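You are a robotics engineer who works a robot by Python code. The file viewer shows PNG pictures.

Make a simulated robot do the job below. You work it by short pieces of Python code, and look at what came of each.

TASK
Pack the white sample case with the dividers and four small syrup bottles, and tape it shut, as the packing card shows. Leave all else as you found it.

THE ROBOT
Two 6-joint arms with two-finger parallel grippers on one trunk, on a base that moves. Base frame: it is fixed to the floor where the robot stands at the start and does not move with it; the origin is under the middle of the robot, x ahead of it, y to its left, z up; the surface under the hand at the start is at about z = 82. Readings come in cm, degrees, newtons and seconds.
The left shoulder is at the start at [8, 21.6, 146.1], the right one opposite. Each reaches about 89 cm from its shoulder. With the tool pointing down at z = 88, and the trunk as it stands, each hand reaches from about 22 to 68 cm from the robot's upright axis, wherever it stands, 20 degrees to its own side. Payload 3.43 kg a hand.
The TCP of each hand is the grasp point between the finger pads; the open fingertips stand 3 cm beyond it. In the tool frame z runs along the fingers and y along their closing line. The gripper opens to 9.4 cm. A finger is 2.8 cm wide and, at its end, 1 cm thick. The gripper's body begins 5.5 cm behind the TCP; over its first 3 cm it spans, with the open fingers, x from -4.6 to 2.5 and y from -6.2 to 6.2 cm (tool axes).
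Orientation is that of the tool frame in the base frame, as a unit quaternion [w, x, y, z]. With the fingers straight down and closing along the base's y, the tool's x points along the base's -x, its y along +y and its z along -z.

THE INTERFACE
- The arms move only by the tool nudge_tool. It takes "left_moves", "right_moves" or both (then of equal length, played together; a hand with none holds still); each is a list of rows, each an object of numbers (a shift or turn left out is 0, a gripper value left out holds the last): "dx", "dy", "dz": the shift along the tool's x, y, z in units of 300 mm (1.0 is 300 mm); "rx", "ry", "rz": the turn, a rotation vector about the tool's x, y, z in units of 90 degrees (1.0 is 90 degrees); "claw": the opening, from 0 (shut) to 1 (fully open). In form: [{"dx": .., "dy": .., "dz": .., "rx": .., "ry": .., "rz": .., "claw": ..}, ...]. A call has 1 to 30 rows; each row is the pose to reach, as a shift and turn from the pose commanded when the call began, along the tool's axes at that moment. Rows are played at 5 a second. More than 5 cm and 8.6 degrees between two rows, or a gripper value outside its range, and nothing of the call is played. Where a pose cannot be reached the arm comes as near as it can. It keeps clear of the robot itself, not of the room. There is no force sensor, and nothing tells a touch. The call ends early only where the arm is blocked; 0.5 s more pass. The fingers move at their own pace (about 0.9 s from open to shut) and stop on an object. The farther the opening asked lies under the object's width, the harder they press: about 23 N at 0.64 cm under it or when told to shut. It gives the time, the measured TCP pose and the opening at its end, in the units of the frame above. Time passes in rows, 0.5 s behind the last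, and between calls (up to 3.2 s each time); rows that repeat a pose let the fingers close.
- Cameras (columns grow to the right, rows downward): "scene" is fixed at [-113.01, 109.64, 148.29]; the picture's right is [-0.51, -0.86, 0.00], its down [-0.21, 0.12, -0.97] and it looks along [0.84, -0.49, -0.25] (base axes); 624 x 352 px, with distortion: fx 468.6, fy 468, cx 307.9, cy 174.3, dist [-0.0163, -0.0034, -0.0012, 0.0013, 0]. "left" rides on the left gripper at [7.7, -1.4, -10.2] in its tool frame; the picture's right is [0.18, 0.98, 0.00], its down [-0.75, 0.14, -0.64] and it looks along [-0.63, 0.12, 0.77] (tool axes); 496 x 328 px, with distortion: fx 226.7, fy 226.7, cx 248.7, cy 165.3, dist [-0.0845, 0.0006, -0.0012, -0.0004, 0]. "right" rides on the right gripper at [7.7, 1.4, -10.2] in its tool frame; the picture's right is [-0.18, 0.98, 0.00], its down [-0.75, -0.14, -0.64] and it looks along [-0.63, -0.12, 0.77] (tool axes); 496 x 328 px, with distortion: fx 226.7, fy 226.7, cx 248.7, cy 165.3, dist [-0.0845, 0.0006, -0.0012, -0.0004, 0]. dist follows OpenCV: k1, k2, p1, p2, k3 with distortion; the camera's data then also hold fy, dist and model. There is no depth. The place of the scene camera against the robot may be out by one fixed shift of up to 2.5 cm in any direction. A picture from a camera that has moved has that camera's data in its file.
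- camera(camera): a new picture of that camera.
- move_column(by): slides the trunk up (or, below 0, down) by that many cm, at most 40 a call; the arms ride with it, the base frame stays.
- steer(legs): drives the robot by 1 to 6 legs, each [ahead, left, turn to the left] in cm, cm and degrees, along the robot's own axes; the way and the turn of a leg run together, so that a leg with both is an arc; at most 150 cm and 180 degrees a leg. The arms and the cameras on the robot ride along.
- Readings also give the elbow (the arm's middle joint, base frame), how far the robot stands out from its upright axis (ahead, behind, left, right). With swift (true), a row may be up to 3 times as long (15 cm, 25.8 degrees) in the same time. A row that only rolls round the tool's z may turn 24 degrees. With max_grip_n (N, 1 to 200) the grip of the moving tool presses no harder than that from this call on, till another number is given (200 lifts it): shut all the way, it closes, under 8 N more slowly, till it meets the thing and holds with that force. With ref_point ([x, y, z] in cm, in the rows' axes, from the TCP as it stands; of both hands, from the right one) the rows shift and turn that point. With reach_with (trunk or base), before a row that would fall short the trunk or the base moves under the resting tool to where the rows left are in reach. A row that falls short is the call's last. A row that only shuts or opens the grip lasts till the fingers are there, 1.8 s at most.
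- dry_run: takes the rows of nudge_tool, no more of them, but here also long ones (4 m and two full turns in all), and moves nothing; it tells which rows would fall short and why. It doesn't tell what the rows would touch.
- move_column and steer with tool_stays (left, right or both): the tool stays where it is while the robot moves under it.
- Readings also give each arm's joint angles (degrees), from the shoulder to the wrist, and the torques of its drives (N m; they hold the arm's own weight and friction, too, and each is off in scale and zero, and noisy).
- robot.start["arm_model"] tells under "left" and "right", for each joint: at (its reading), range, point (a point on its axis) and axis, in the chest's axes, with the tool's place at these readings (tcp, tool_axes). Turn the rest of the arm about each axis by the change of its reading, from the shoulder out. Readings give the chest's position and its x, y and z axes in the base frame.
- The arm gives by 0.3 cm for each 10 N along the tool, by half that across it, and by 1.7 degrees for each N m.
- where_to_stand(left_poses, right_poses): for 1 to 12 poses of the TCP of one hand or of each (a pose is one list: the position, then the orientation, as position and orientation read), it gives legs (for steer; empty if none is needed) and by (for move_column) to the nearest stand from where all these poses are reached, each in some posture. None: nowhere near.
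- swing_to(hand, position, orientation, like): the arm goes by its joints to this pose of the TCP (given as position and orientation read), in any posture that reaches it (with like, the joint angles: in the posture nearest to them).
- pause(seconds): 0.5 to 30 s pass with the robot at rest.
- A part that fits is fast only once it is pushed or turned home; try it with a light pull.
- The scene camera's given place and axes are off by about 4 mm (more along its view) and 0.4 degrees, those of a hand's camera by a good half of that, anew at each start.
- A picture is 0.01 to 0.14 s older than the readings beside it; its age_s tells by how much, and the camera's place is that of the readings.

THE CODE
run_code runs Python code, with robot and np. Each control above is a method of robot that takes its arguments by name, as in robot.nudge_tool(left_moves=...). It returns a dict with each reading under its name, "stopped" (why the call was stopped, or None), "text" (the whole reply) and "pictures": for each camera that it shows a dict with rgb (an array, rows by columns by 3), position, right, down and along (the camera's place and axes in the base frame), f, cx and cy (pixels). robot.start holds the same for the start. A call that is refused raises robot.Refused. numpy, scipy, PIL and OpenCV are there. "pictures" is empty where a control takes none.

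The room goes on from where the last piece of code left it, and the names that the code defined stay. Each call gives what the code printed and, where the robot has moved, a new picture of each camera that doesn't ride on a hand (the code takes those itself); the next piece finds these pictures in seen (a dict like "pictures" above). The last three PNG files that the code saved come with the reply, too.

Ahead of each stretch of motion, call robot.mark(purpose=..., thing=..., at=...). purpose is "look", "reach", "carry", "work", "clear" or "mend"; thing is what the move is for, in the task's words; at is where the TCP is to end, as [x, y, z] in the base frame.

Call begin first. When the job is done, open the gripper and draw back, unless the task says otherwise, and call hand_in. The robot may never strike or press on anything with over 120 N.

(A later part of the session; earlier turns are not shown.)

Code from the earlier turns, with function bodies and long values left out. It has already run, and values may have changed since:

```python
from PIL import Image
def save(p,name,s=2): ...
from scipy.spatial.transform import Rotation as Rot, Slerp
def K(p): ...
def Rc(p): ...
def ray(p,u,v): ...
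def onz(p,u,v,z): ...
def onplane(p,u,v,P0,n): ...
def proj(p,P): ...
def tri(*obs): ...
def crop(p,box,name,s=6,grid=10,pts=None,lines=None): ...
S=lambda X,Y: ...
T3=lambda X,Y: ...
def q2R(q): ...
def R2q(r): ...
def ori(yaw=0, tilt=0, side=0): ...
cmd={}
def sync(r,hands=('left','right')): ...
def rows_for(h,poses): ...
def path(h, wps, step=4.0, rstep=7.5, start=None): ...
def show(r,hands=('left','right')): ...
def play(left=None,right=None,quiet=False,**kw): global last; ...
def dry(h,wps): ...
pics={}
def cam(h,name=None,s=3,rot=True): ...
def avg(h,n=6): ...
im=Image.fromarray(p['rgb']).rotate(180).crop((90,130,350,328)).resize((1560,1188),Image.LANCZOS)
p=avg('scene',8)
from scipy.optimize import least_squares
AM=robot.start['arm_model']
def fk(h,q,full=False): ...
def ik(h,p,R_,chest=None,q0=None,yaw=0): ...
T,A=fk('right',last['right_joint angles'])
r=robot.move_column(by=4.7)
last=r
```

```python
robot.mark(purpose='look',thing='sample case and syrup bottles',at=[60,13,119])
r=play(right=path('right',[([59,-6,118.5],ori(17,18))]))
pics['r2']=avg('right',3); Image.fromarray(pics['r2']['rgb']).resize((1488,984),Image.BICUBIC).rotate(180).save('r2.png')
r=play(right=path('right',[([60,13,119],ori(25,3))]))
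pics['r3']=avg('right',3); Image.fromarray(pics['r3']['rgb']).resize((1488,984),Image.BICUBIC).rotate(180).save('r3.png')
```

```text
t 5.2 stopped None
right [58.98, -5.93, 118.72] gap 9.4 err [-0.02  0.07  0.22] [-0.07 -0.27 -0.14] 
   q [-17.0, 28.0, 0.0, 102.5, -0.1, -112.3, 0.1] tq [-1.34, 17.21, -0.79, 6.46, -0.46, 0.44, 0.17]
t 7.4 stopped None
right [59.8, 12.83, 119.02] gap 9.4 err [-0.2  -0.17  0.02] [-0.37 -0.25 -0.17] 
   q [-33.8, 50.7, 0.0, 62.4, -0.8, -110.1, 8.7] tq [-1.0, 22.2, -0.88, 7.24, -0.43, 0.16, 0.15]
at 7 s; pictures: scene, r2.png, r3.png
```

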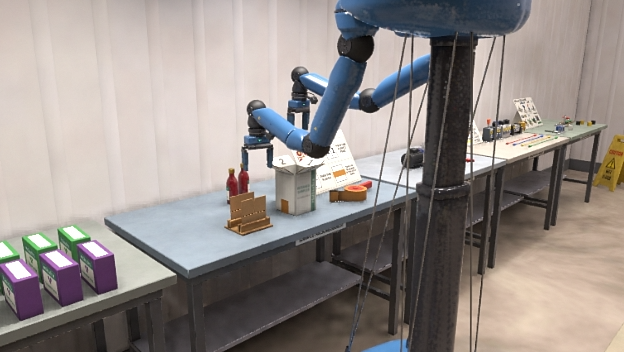

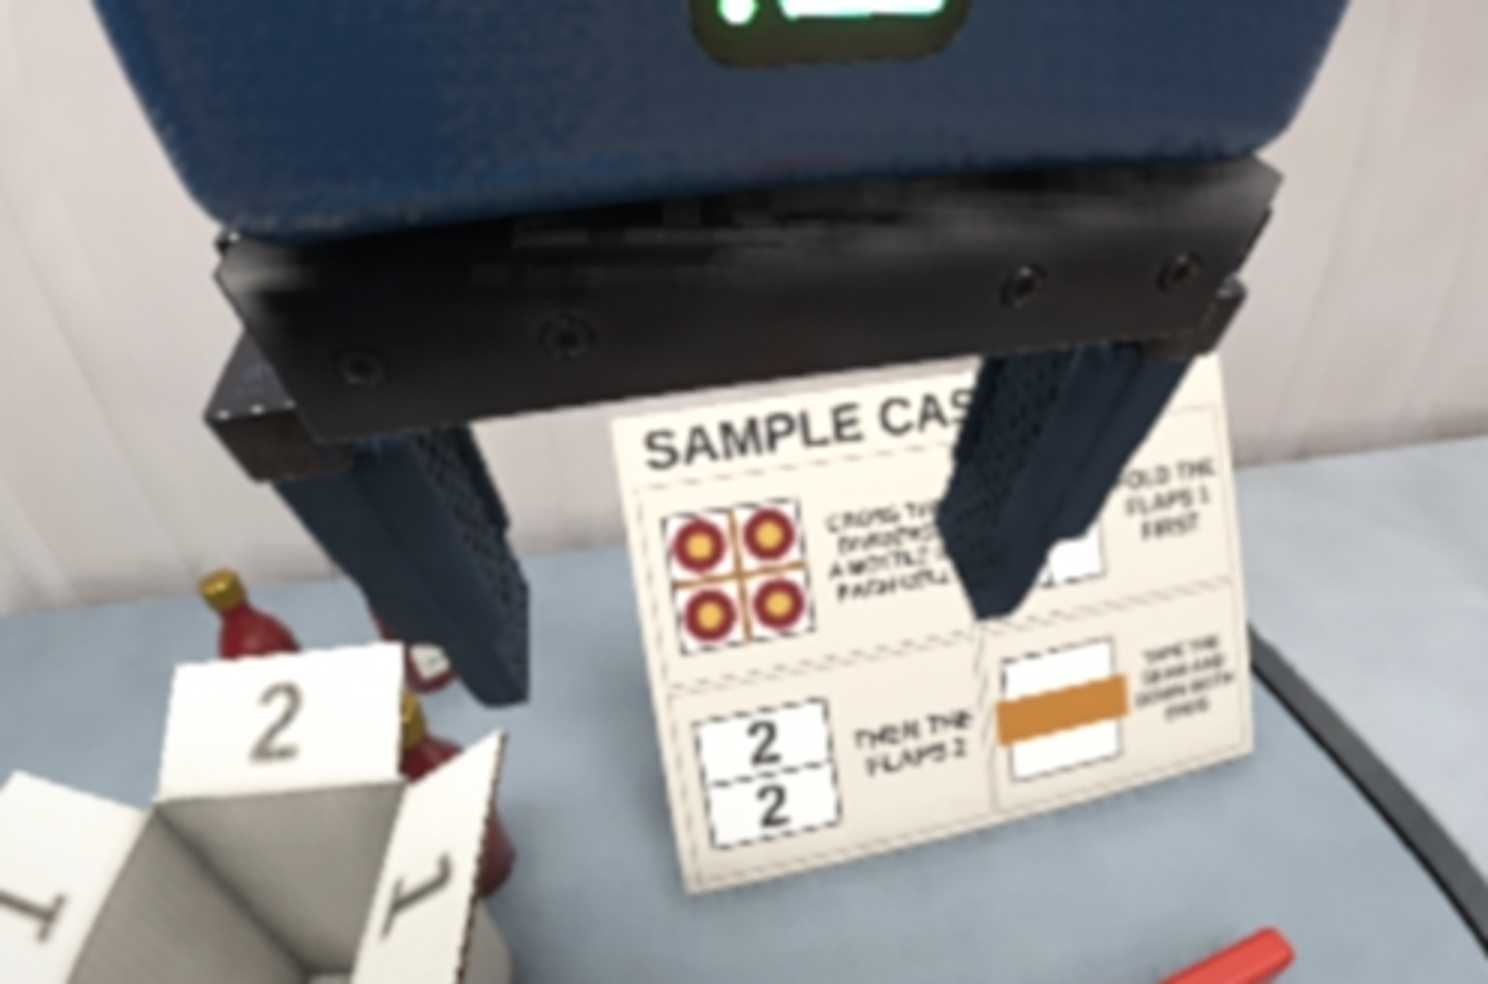

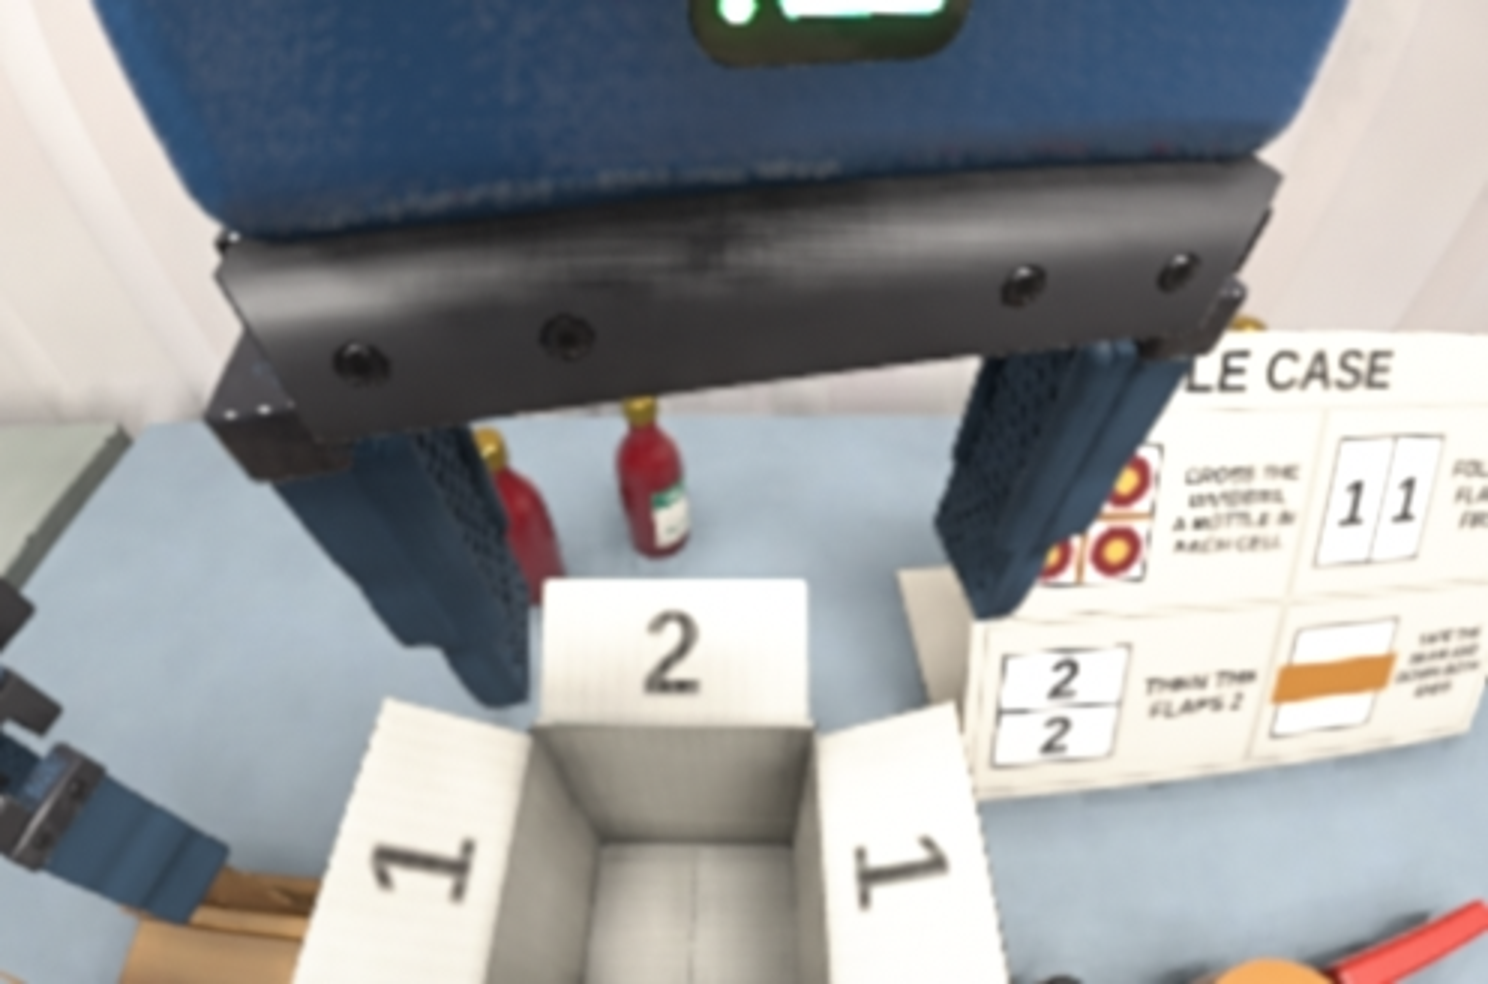

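```python
def O(n,X,Y): return (pics[n],495.5-X/3,327.5-Y/3)   # from the turned x3 pictures
def U(n,X,Y): return (pics[n],X/3-.5,Y/3-.5)
for n,obs in dict(
 rimFL=[O('r3',535,727),O('r2',160,803)],
 rimFR=[O('r3',812,727),O('r2',403,782),O('l1',1430,447)],
 flap2L=[O('r3',545,580),O('r2',177,665)],
 flap2R=[O('r3',806,579),O('r2',401,644),O('l1',1400,286)],
 flap1Lfar=[O('r3',386,700),O('r2',15,771)],
 flap1Rfar=[O('r3',953,702),O('r2',501,730)],
 floorFL=[O('r3',600,843),O('r2',308,976)],
 rimNL=[O('l1',1338,830),U('l0',5,225)],
 flap1Lnear=[O('l1',1222,806),U('l0',100,268)],
 botNL=[O('l1',1072,937),U('l0',373,58)],
 capA=[O('r3',488,440),O('r2',218,582)],
 capB=[O('r3',640,402),O('r1',113,660)],
 capC=[O('r2',405,705),O('r1',45,790)],
 cardTL=[O('r2',611,417),O('l1',1443,85)],
 cardBL=[O('r2',688,893),O('r3',975,800)],
 cardBR=[O('r2',1252,752),O('r1',1025,830),O('r3',1468,733)],
 cardTR=[O('r2',1216,352),O('r1',897,413)],
 divFarL=[O('l1',358,710),U('l0',1200,333)],
 divFarR=[O('l1',697,702),U('l0',800,348)],
 divNearL=[O('l1',296,950),U('l0',1293,57)],
 divNearR=[O('l1',702,945),U('l0',797,57)],
 ).items(): print(n,*tri(*obs))
for z in (99,105,110): print('D',onz(*O('r3',1245,322),z))
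print(onz(*O('r3',900,570),82), onz(*O('l1',1375,283),82),onz(*O('l1',1375,283),88),onz(*O('l1',1425,205),95))
print('table back',onz(*O('r3',750,418),82),onz(*O('r3',140,425),82))
crop(pics['l1'],(0,180,80,310),'a.png',s=8)
s=avg('scene',8); pics['s2']=s; crop(s,(215,115,385,245),'b.png',s=8)
```

```text
rimFL [61.53 22.83 99.83] [0.08 0.08]
rimFR [ 64.5   11.05 100.15] [0.17 0.16 0.31]
flap2L [ 66.58  23.73 103.8 ] [0.04 0.04]
flap2R [ 69.51  12.57 103.81] [0.17 0.22 0.33]
flap1Lfar [ 59.62  27.71 103.52] [0. 0.]
flap1Rfar [ 65.24   5.66 103.36] [0.01 0.01]
floorFL [61.05 22.64 82.8 ] [0.07 0.07]
rimNL [ 49.94  20.27 100.1 ] [0.09 0.09]
flap1Lnear [ 49.14  25.18 102.99] [0.06 0.06]
botNL [50.16 18.75 78.72] [0.02 0.02]
capA [79.07 35.22 98.23] [0.16 0.16]
capB [86.1  26.99 97.61] [0.08 0.08]
capC [70.08 15.07 97.84] [0.19 0.19]
cardTL [ 84.04   5.39 108.44] [0. 0.]
cardBL [68.56  0.18 84.64] [0.21 0.21]
cardBR [ 81.64 -39.21  82.53] [0.18 0.21 0.03]
cardTR [ 94.63 -34.23 108.58] [0.11 0.11]
divFarL [50.01 48.84 94.92] [0.03 0.03]
divFarR [52.13 37.24 96.27] [0.05 0.05]
divNearL [42.94 46.74 95.54] [0.03 0.03]
divNearR [ 45.2   35.33 100.74] [0.04 0.04]
D [106.47 -18.16  99.  ]
D [ 95.43 -12.31 105.  ]
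D [ 86.23  -7.44 110.  ]
[87.67  6.25 82.  ] [112.36 -20.12  82.  ] [100.7  -10.85  88.  ] [102.22 -11.86  95.  ]
table back [103.42  23.1   82.  ] [86.88 90.09 82.  ]
at 7 s; pictures: a.png, b.png
```

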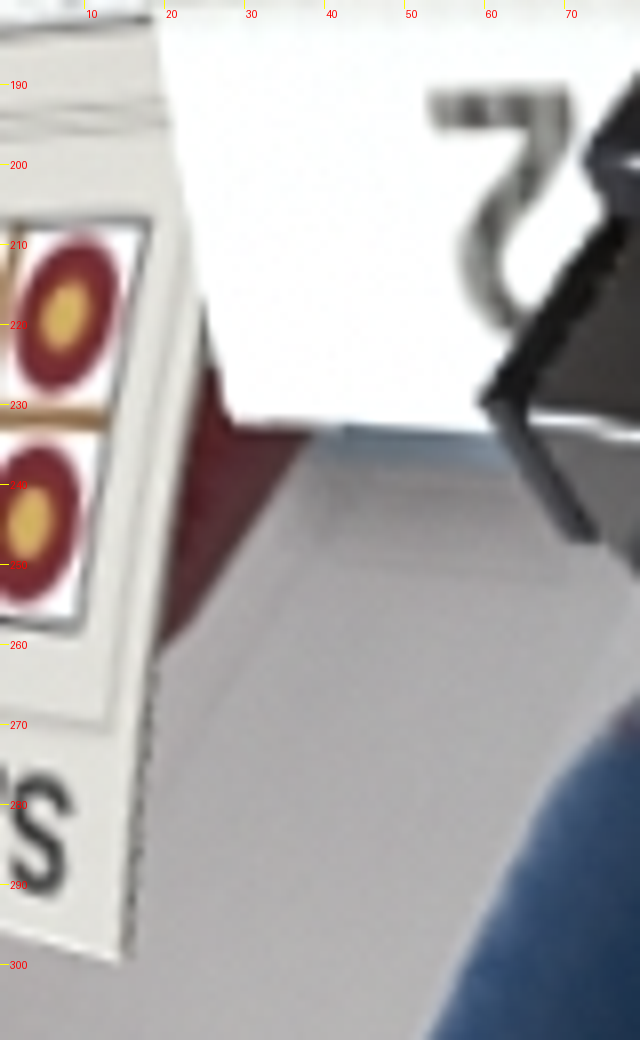

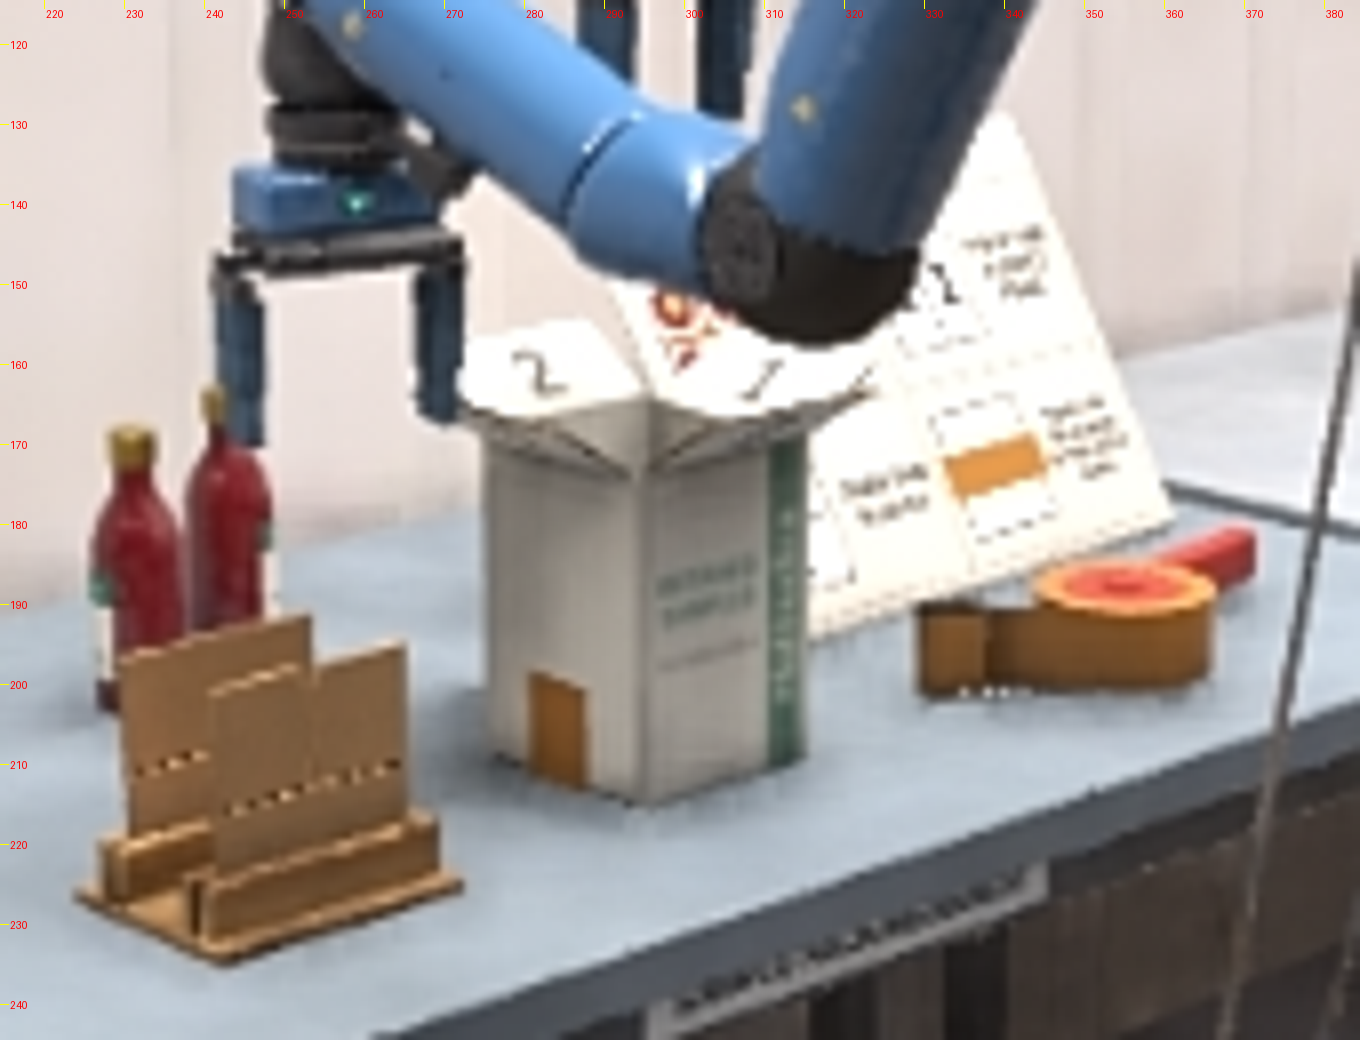

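```python
def over(n,name,lines=(),pts=(),s=3,box=None,rot=None):
    from PIL import ImageDraw
    p=pics[n] if isinstance(n,str) else n
    H,W=p['rgb'].shape[:2]
    if rot is None: rot=(W==496)
    im=Image.fromarray(p['rgb'])
    if rot: im=im.rotate(180)
    x0,y0,x1,y1=box or (0,0,W,H)
    im=im.crop((x0,y0,x1,y1)).resize(((x1-x0)*s,(y1-y0)*s),Image.BICUBIC); d=ImageDraw.Draw(im)
    def T(u,v):
        if rot: u,v=W-1-u,H-1-v
        return ((u+.5-x0)*s,(v+.5-y0)*s)
    def vis(P):
        c=(np.atleast_2d(P)-p['position'])@Rc(p).T; return (c[:,2]>0.5)&(np.hypot(c[:,0],c[:,1])<1.8*c[:,2])
    for l in lines:
        P=np.linspace(np.array(l[0],float),np.array(l[1],float),14); P=P[vis(P)]
        if len(P)>1: d.line([T(*w) for w in proj(p,P)],fill=l[2] if len(l)>2 else (0,255,0),width=1)
    for P in pts:
        if vis(P)[0]:
            X,Y=T(*proj(p,P)[0]); d.ellipse([X-3,Y-3,X+3,Y+3],outline=(0,255,255))
    if box:
        for u in range((x0//10+1)*10,x1,10):
            X=(u+.5-x0)*s; d.line([(X,0),(X,8)],fill=(255,255,0)); d.text((X+2,8),str(u),fill=(255,0,0))
        for v in range((y0//10+1)*10,y1,10):
            Y=(v+.5-y0)*s; d.line([(0,Y),(8,Y)],fill=(255,255,0)); d.text((10,Y-5),str(v),fill=(255,0,0))
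    im.save(name)
B={'A':[79.1,35.2],'B':[86.1,27],'C':[70.1,15.1]}
ln=[([*v,82],[*v,98]) for v in B.values()]
over('r1','a.png',ln,box=(0,190,130,328),s=7)
over('r0','b.png',ln,box=(0,70,130,260),s=6)
over('r2','c.png',ln,box=(30,160,200,328),s=6)
```

```text
at 7 s; pictures: a.png, b.png, c.png
```

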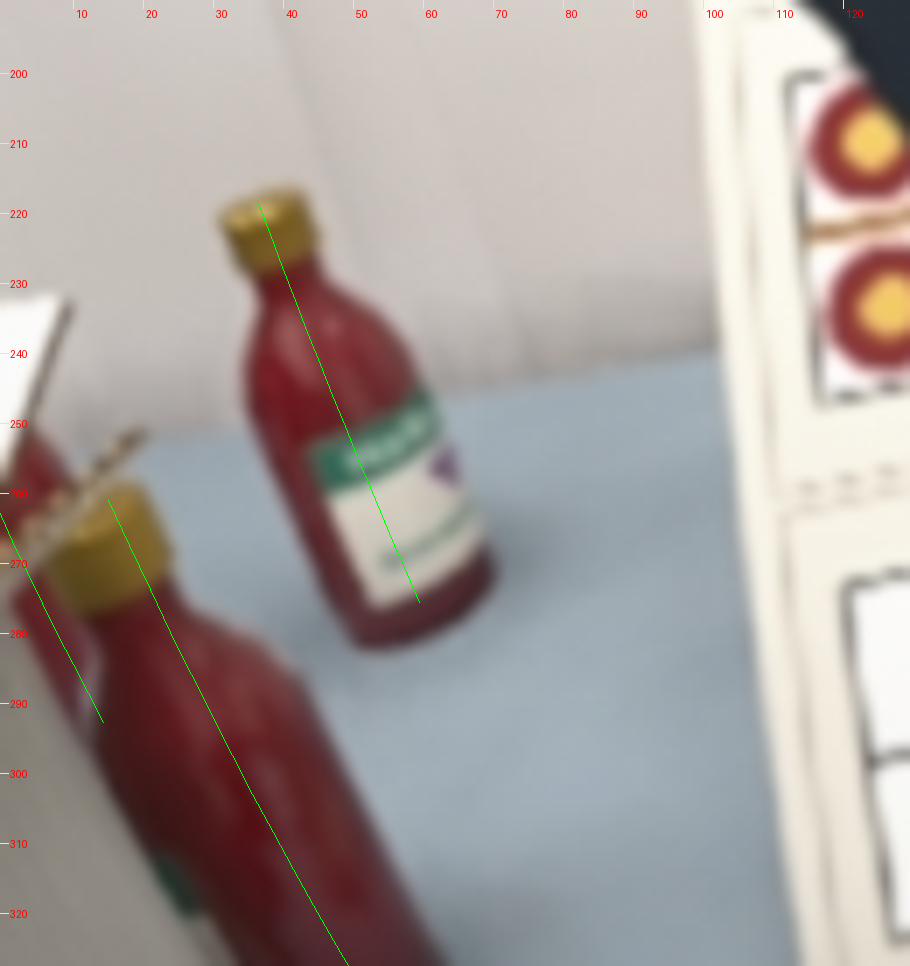

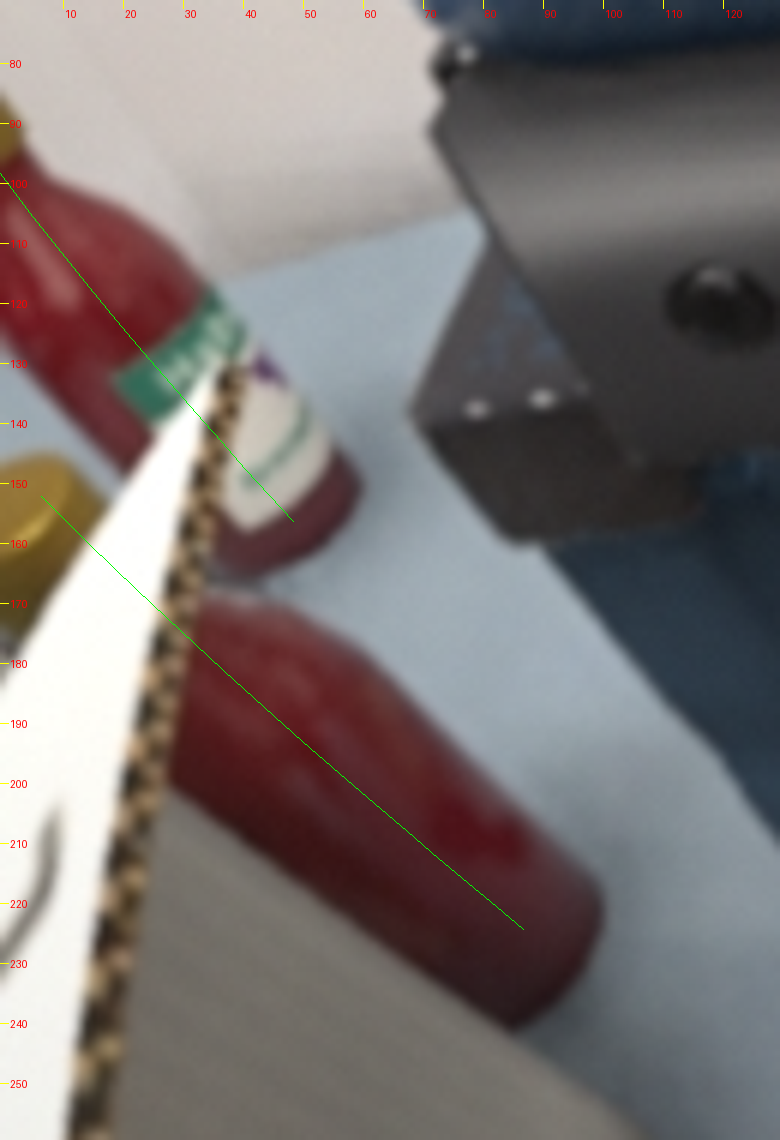

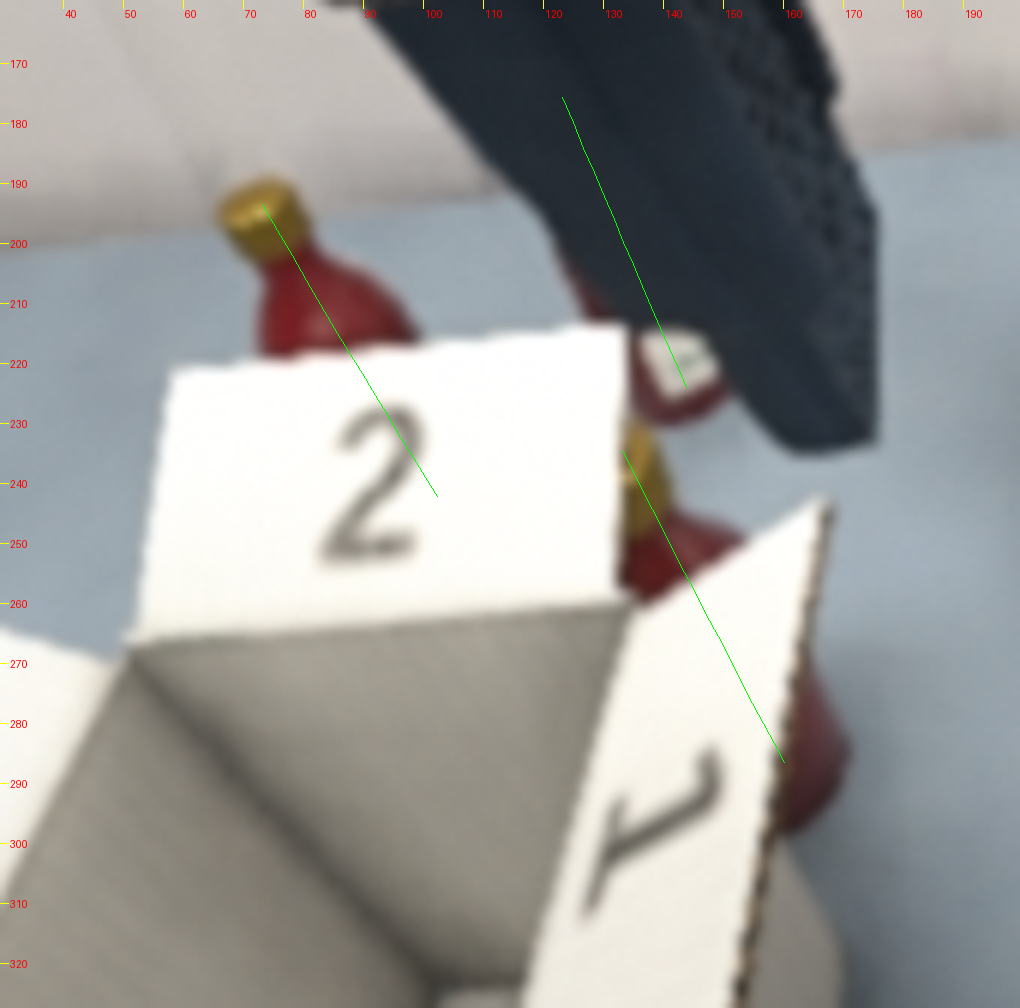

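```python
def snap(h,n,k=3):
    p=avg(h,k); pics[n]=p; p['cmd']=(cmd[h][0].copy(),cmd[h][1]) if h in cmd else None; p['hand']=h
    im=Image.fromarray(p['rgb']).resize((p['rgb'].shape[1]*3,p['rgb'].shape[0]*3),Image.BICUBIC)
    (im.rotate(180) if h!='scene' else im).save(n+'.png'); return p
tgt=[48.5,44,104.5]; Rt=ori(-77)
print(ik('left',tgt,Rt))
robot.mark(purpose='reach',thing='dividers',at=tgt)
r=play(left=path('left',[(tgt,Rt,0.5)]))
snap('left','l2')
over('r3','a.png',box=(150,220,300,328),s=8)
```

```text
(array([  28.84,   18.73,    0.  ,   91.55,   -0.  , -110.3 , -105.84]), np.float64(1.459731440696453e-13))
t 9.9 stopped None
left [48.44, 43.83, 104.67] gap 4.72 err [-0.06 -0.17  0.17] [ 0.02 -0.16 -0.18] 
   q [29.0, 18.4, 0.0, 92.1, 0.0, -110.4, -106.1] tq [0.42, 17.71, -0.91, 7.41, -0.4, -0.16, -0.17]
at 10 s; pictures: scene, l2.png, a.png
```

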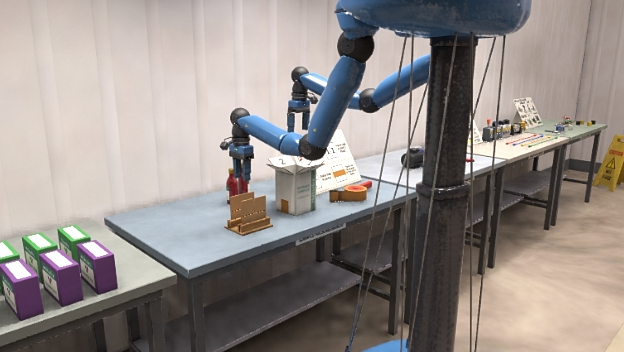

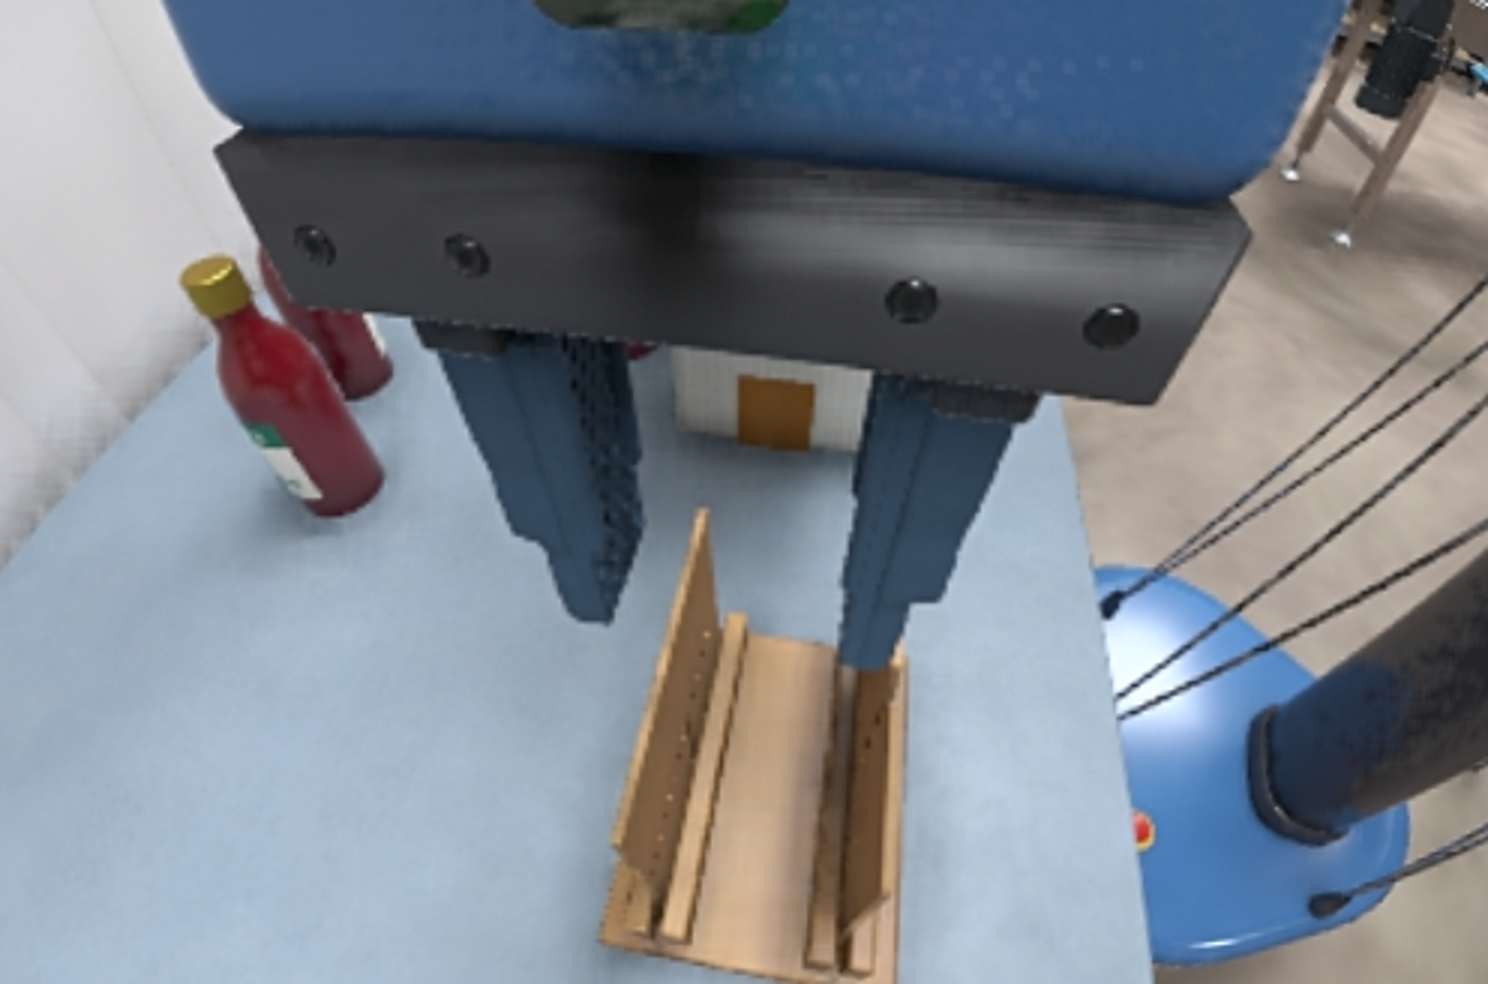

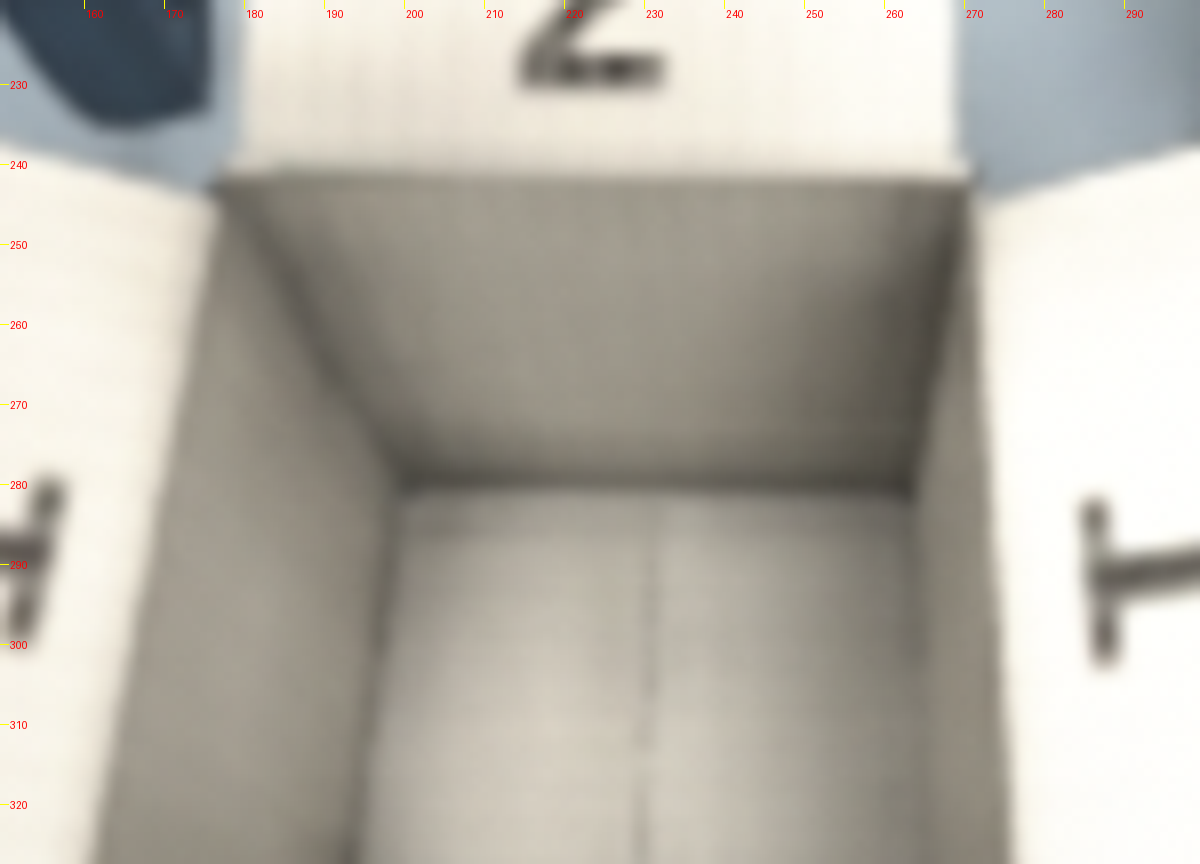

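```python
over('l0','a.png',box=(55,200,260,328),s=7)
over('l1','b.png',box=(90,220,260,328),s=8)
over('l2','c.png',box=(185,160,320,328),s=7)
```

```text
at 10 s; pictures: a.png, b.png, c.png
```

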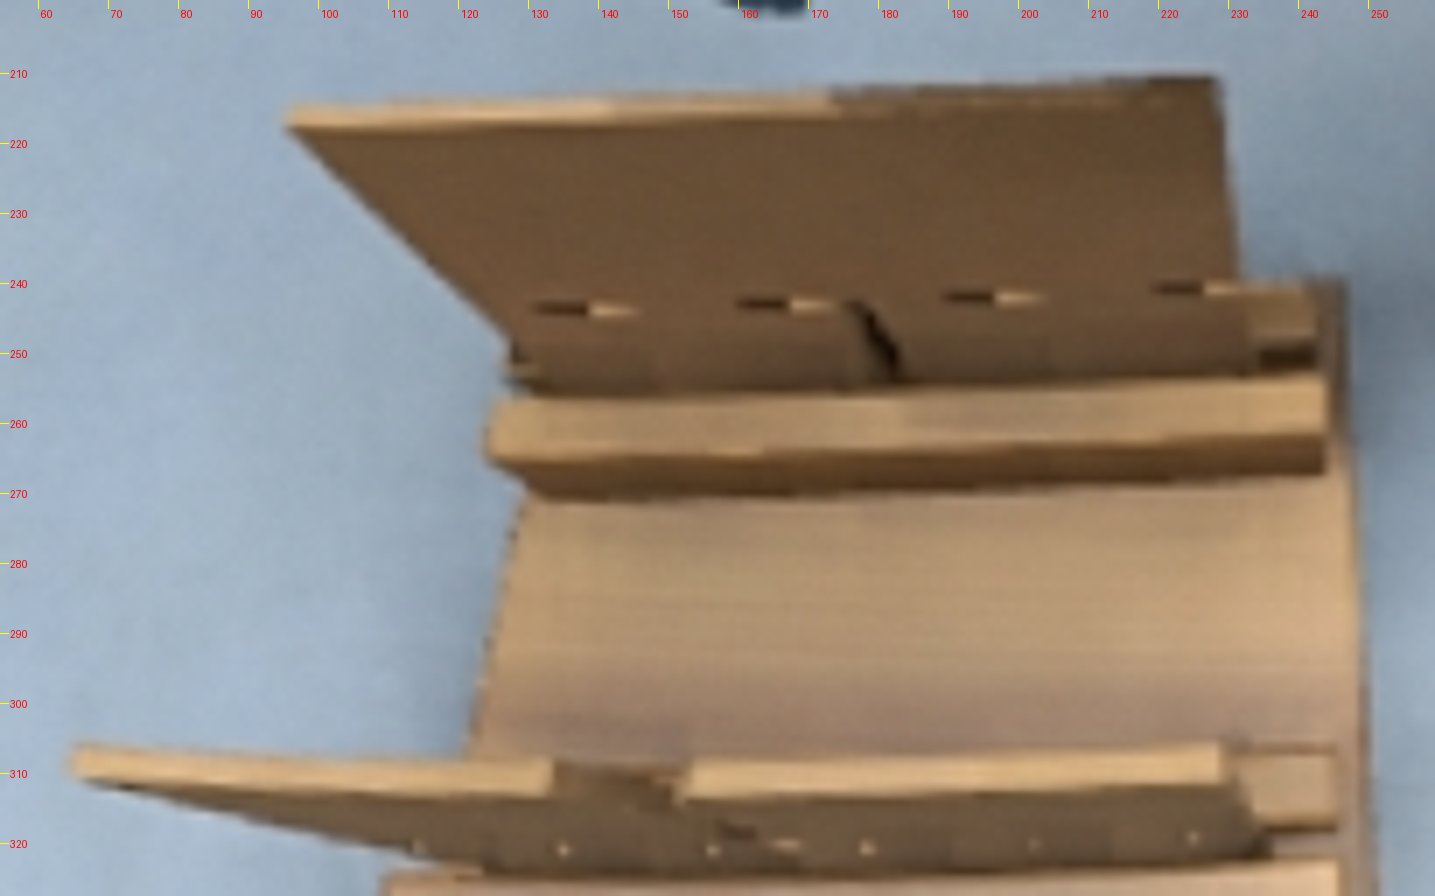

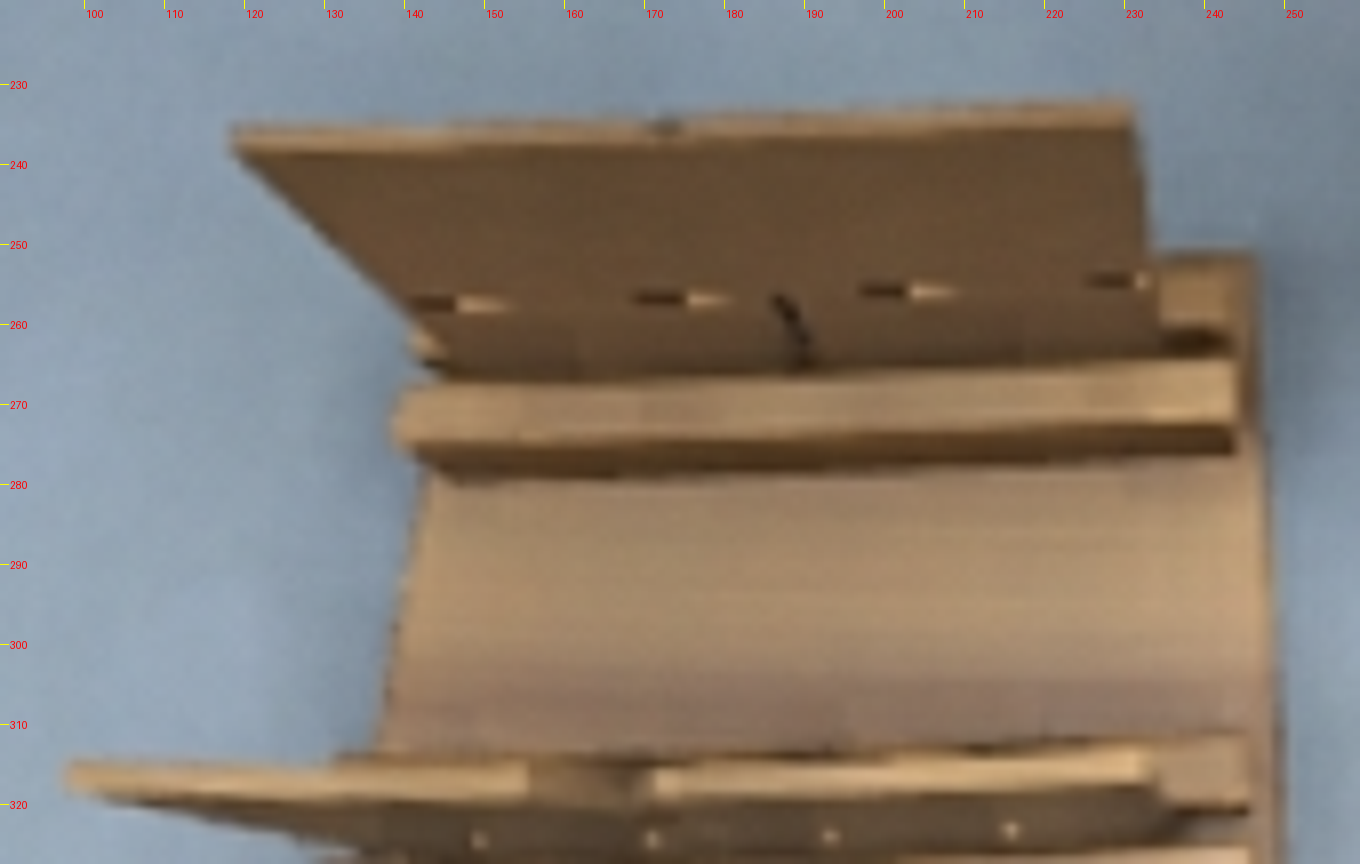

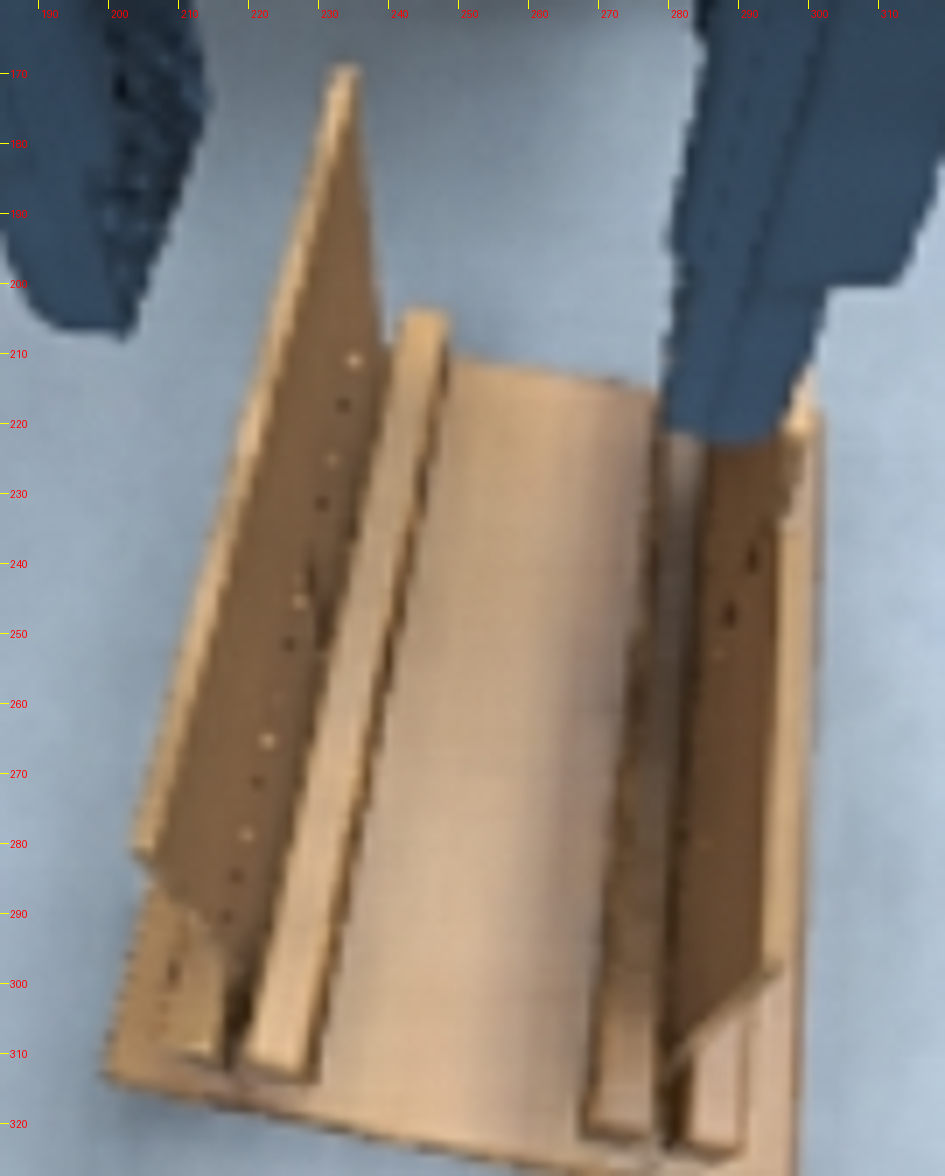

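```python
def V(n,u,v): return (pics[n],495-u,327-v)
P={}
for n,obs in dict(
 farTL=[V('l0',95.5,216.5),V('l1',118.4,236.8),V('l2',204.8,281.4)],
 farTR=[V('l0',228.5,211.9),V('l1',231.4,233.6),V('l2',233.9,168.8)],
 nearTL=[V('l0',64.5,308.1),V('l1',97.6,316.5),V('l2',294.8,297.4)],
 mL=[V('l0',133.5,310.6),V('l1',155.5,317),V('l2',297.4,235.2)],
 mR=[V('l0',152.8,311.2),V('l1',171.4,317),V('l2',298.8,221.2)],
 slot=[V('l0',176.9,242.8),V('l1',187.4,256.5),V('l2',228.8,239.5)],
 railR=[V('l0',244,257.5),V('l1',244,268),V('l2',245,204)],
 railL=[V('l0',124.5,260.5),V('l1',139,271),V('l2',224,311)],
 boxFL=[V('l2',225.5,143),O('l1',1001,690)],
 ).items():
    P[n],e=tri(*obs); print(n,P[n],e)
z=np.mean([P[k][2] for k in ('farTL','farTR','nearTL','mL','mR')])
print(z)
P['nearTR']=onz(*V('l0',229.6,308.5),z); print(P['nearTR'],onz(*V('l1',233.6,315.4),z))
for a,b in (('farTL','farTR'),('nearTL','nearTR'),('mL','mR')):
    d=P[a]-P[b]; print(a,np.linalg.norm(d[:2]),np.degrees(np.arctan2(-d[0],d[1])),(P[a]+P[b])/2)
print(onz(*V('l2',199,313),82.6),onz(*V('l0',247,239),82.6))
```

```text
farTL [49.99 48.88 94.87] [0.01 0.02 0.02]
farTR [52.74 37.49 94.89] [0.06 0.09 0.05]
nearTL [42.93 47.15 94.94] [0.04 0.1  0.07]
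mL [44.17 42.14 94.91] [0.04 0.08 0.05]
mR [44.45 40.8  94.97] [0.05 0.06 0.03]
slot [51.11 43.04 88.91] [0.1  0.11 0.01]
railR [52.09 36.11 85.21] [0.03 0.06 0.04]
railL [48.74 49.66 85.7 ] [0.04 0.04 0.  ]
boxFL [62.11 22.65 81.18] [0.36 0.36]
94.91514032614586
[45.71 35.83 94.92] [45.61 35.65 94.92]
farTL 11.71450467374965 13.545508274477918 [51.37 43.18 94.88]
nearTL 11.657923038035163 13.821459044621571 [44.32 41.49 94.93]
mL 1.378600243763054 11.795582397635693 [44.31 41.47 94.94]
[51.8  50.95 82.6 ] [55.35 36.37 82.6 ]
at 10 s; pictures: none, as the robot has not moved
```

```python
tgt=[61,-15,110]; Rt=ori(5,4)
print(ik('right',tgt,Rt))
robot.mark(purpose='clear',thing='sample case',at=tgt)
r=play(right=path('right',[([61,0,116],ori(15,4)),(tgt,Rt)]))
snap('right','r4')
robot.mark(purpose='reach',thing='dividers',at=[48.5,44,104.5])
r=robot.steer(legs=[[-13,0,0]],tool_stays='left'); last=r
print(r['text']); show(r,['left']); sync(r,['right'])
snap('right','r5'); snap('left','l3');
```

```text
(array([  -7.  ,   30.14,    0.  ,   83.51,   -0.15, -109.66,    1.94]), np.float64(1.626571898015702e-10))
t 12.3 stopped None
right [60.97, -15.19, 110.19] gap 9.4 err [-0.03 -0.19  0.19] [-0.17 -0.14  0.16] 
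   q [-6.9, 30.0, 0.0, 83.9, -0.2, -109.8, 1.6] tq [-1.6, 18.45, -0.9, 7.38, -0.46, 0.11, 0.16]
time: 15.7
left_position: [48.52, 44.0, 104.7]
left_orientation: [0.0, 0.622, 0.783, 0.0]
left_finger_gap: 4.72
left_joint angles: [22.7, 39.3, 0.0, 57.7, -0.1, -96.9, -99.7]
left_joint torques: [0.82, 24.18, -0.87, 8.15, -0.35, -0.3, -0.19]
left_elbow: [19.01, 31.52, 124.97]
right_position: [48.24, -15.09, 110.21]
right_orientation: [0.035, -0.046, 0.998, 0.0]
right_finger_gap: 9.4
right_joint angles: [-6.9, 30.0, 0.0, 83.9, -0.2, -109.8, 1.6]
right_joint torques: [-1.18, 18.51, -0.82, 7.0, -0.38, 0.2, 0.18]
right_elbow: [16.29, -19.12, 121.14]
trunk travel left (down, up): [-83.9, 0.1]
robot x, y, heading: [-13.05, 0.17, -0.1]
stands out: [66.7, 36.7, 53.8, 30.4]
chest position: [-12.75, 0.11, 150.75]
chest axes: [[1.0, 0.0015, -0.001], [-0.0015, 1.0, -0.0001], [0.001, 0.0001, 1.0]]
t 15.7 stopped None
left [48.52, 44.0, 104.7] gap 4.72 err [0.02 0.   0.2 ] [0.   0.   0.07] 
   q [22.7, 39.3, 0.0, 57.7, -0.1, -96.9, -99.7] tq [0.82, 24.18, -0.87, 8.15, -0.35, -0.3, -0.19]
at 16 s; pictures: scene, r4.png, r5.png, l3.png
```

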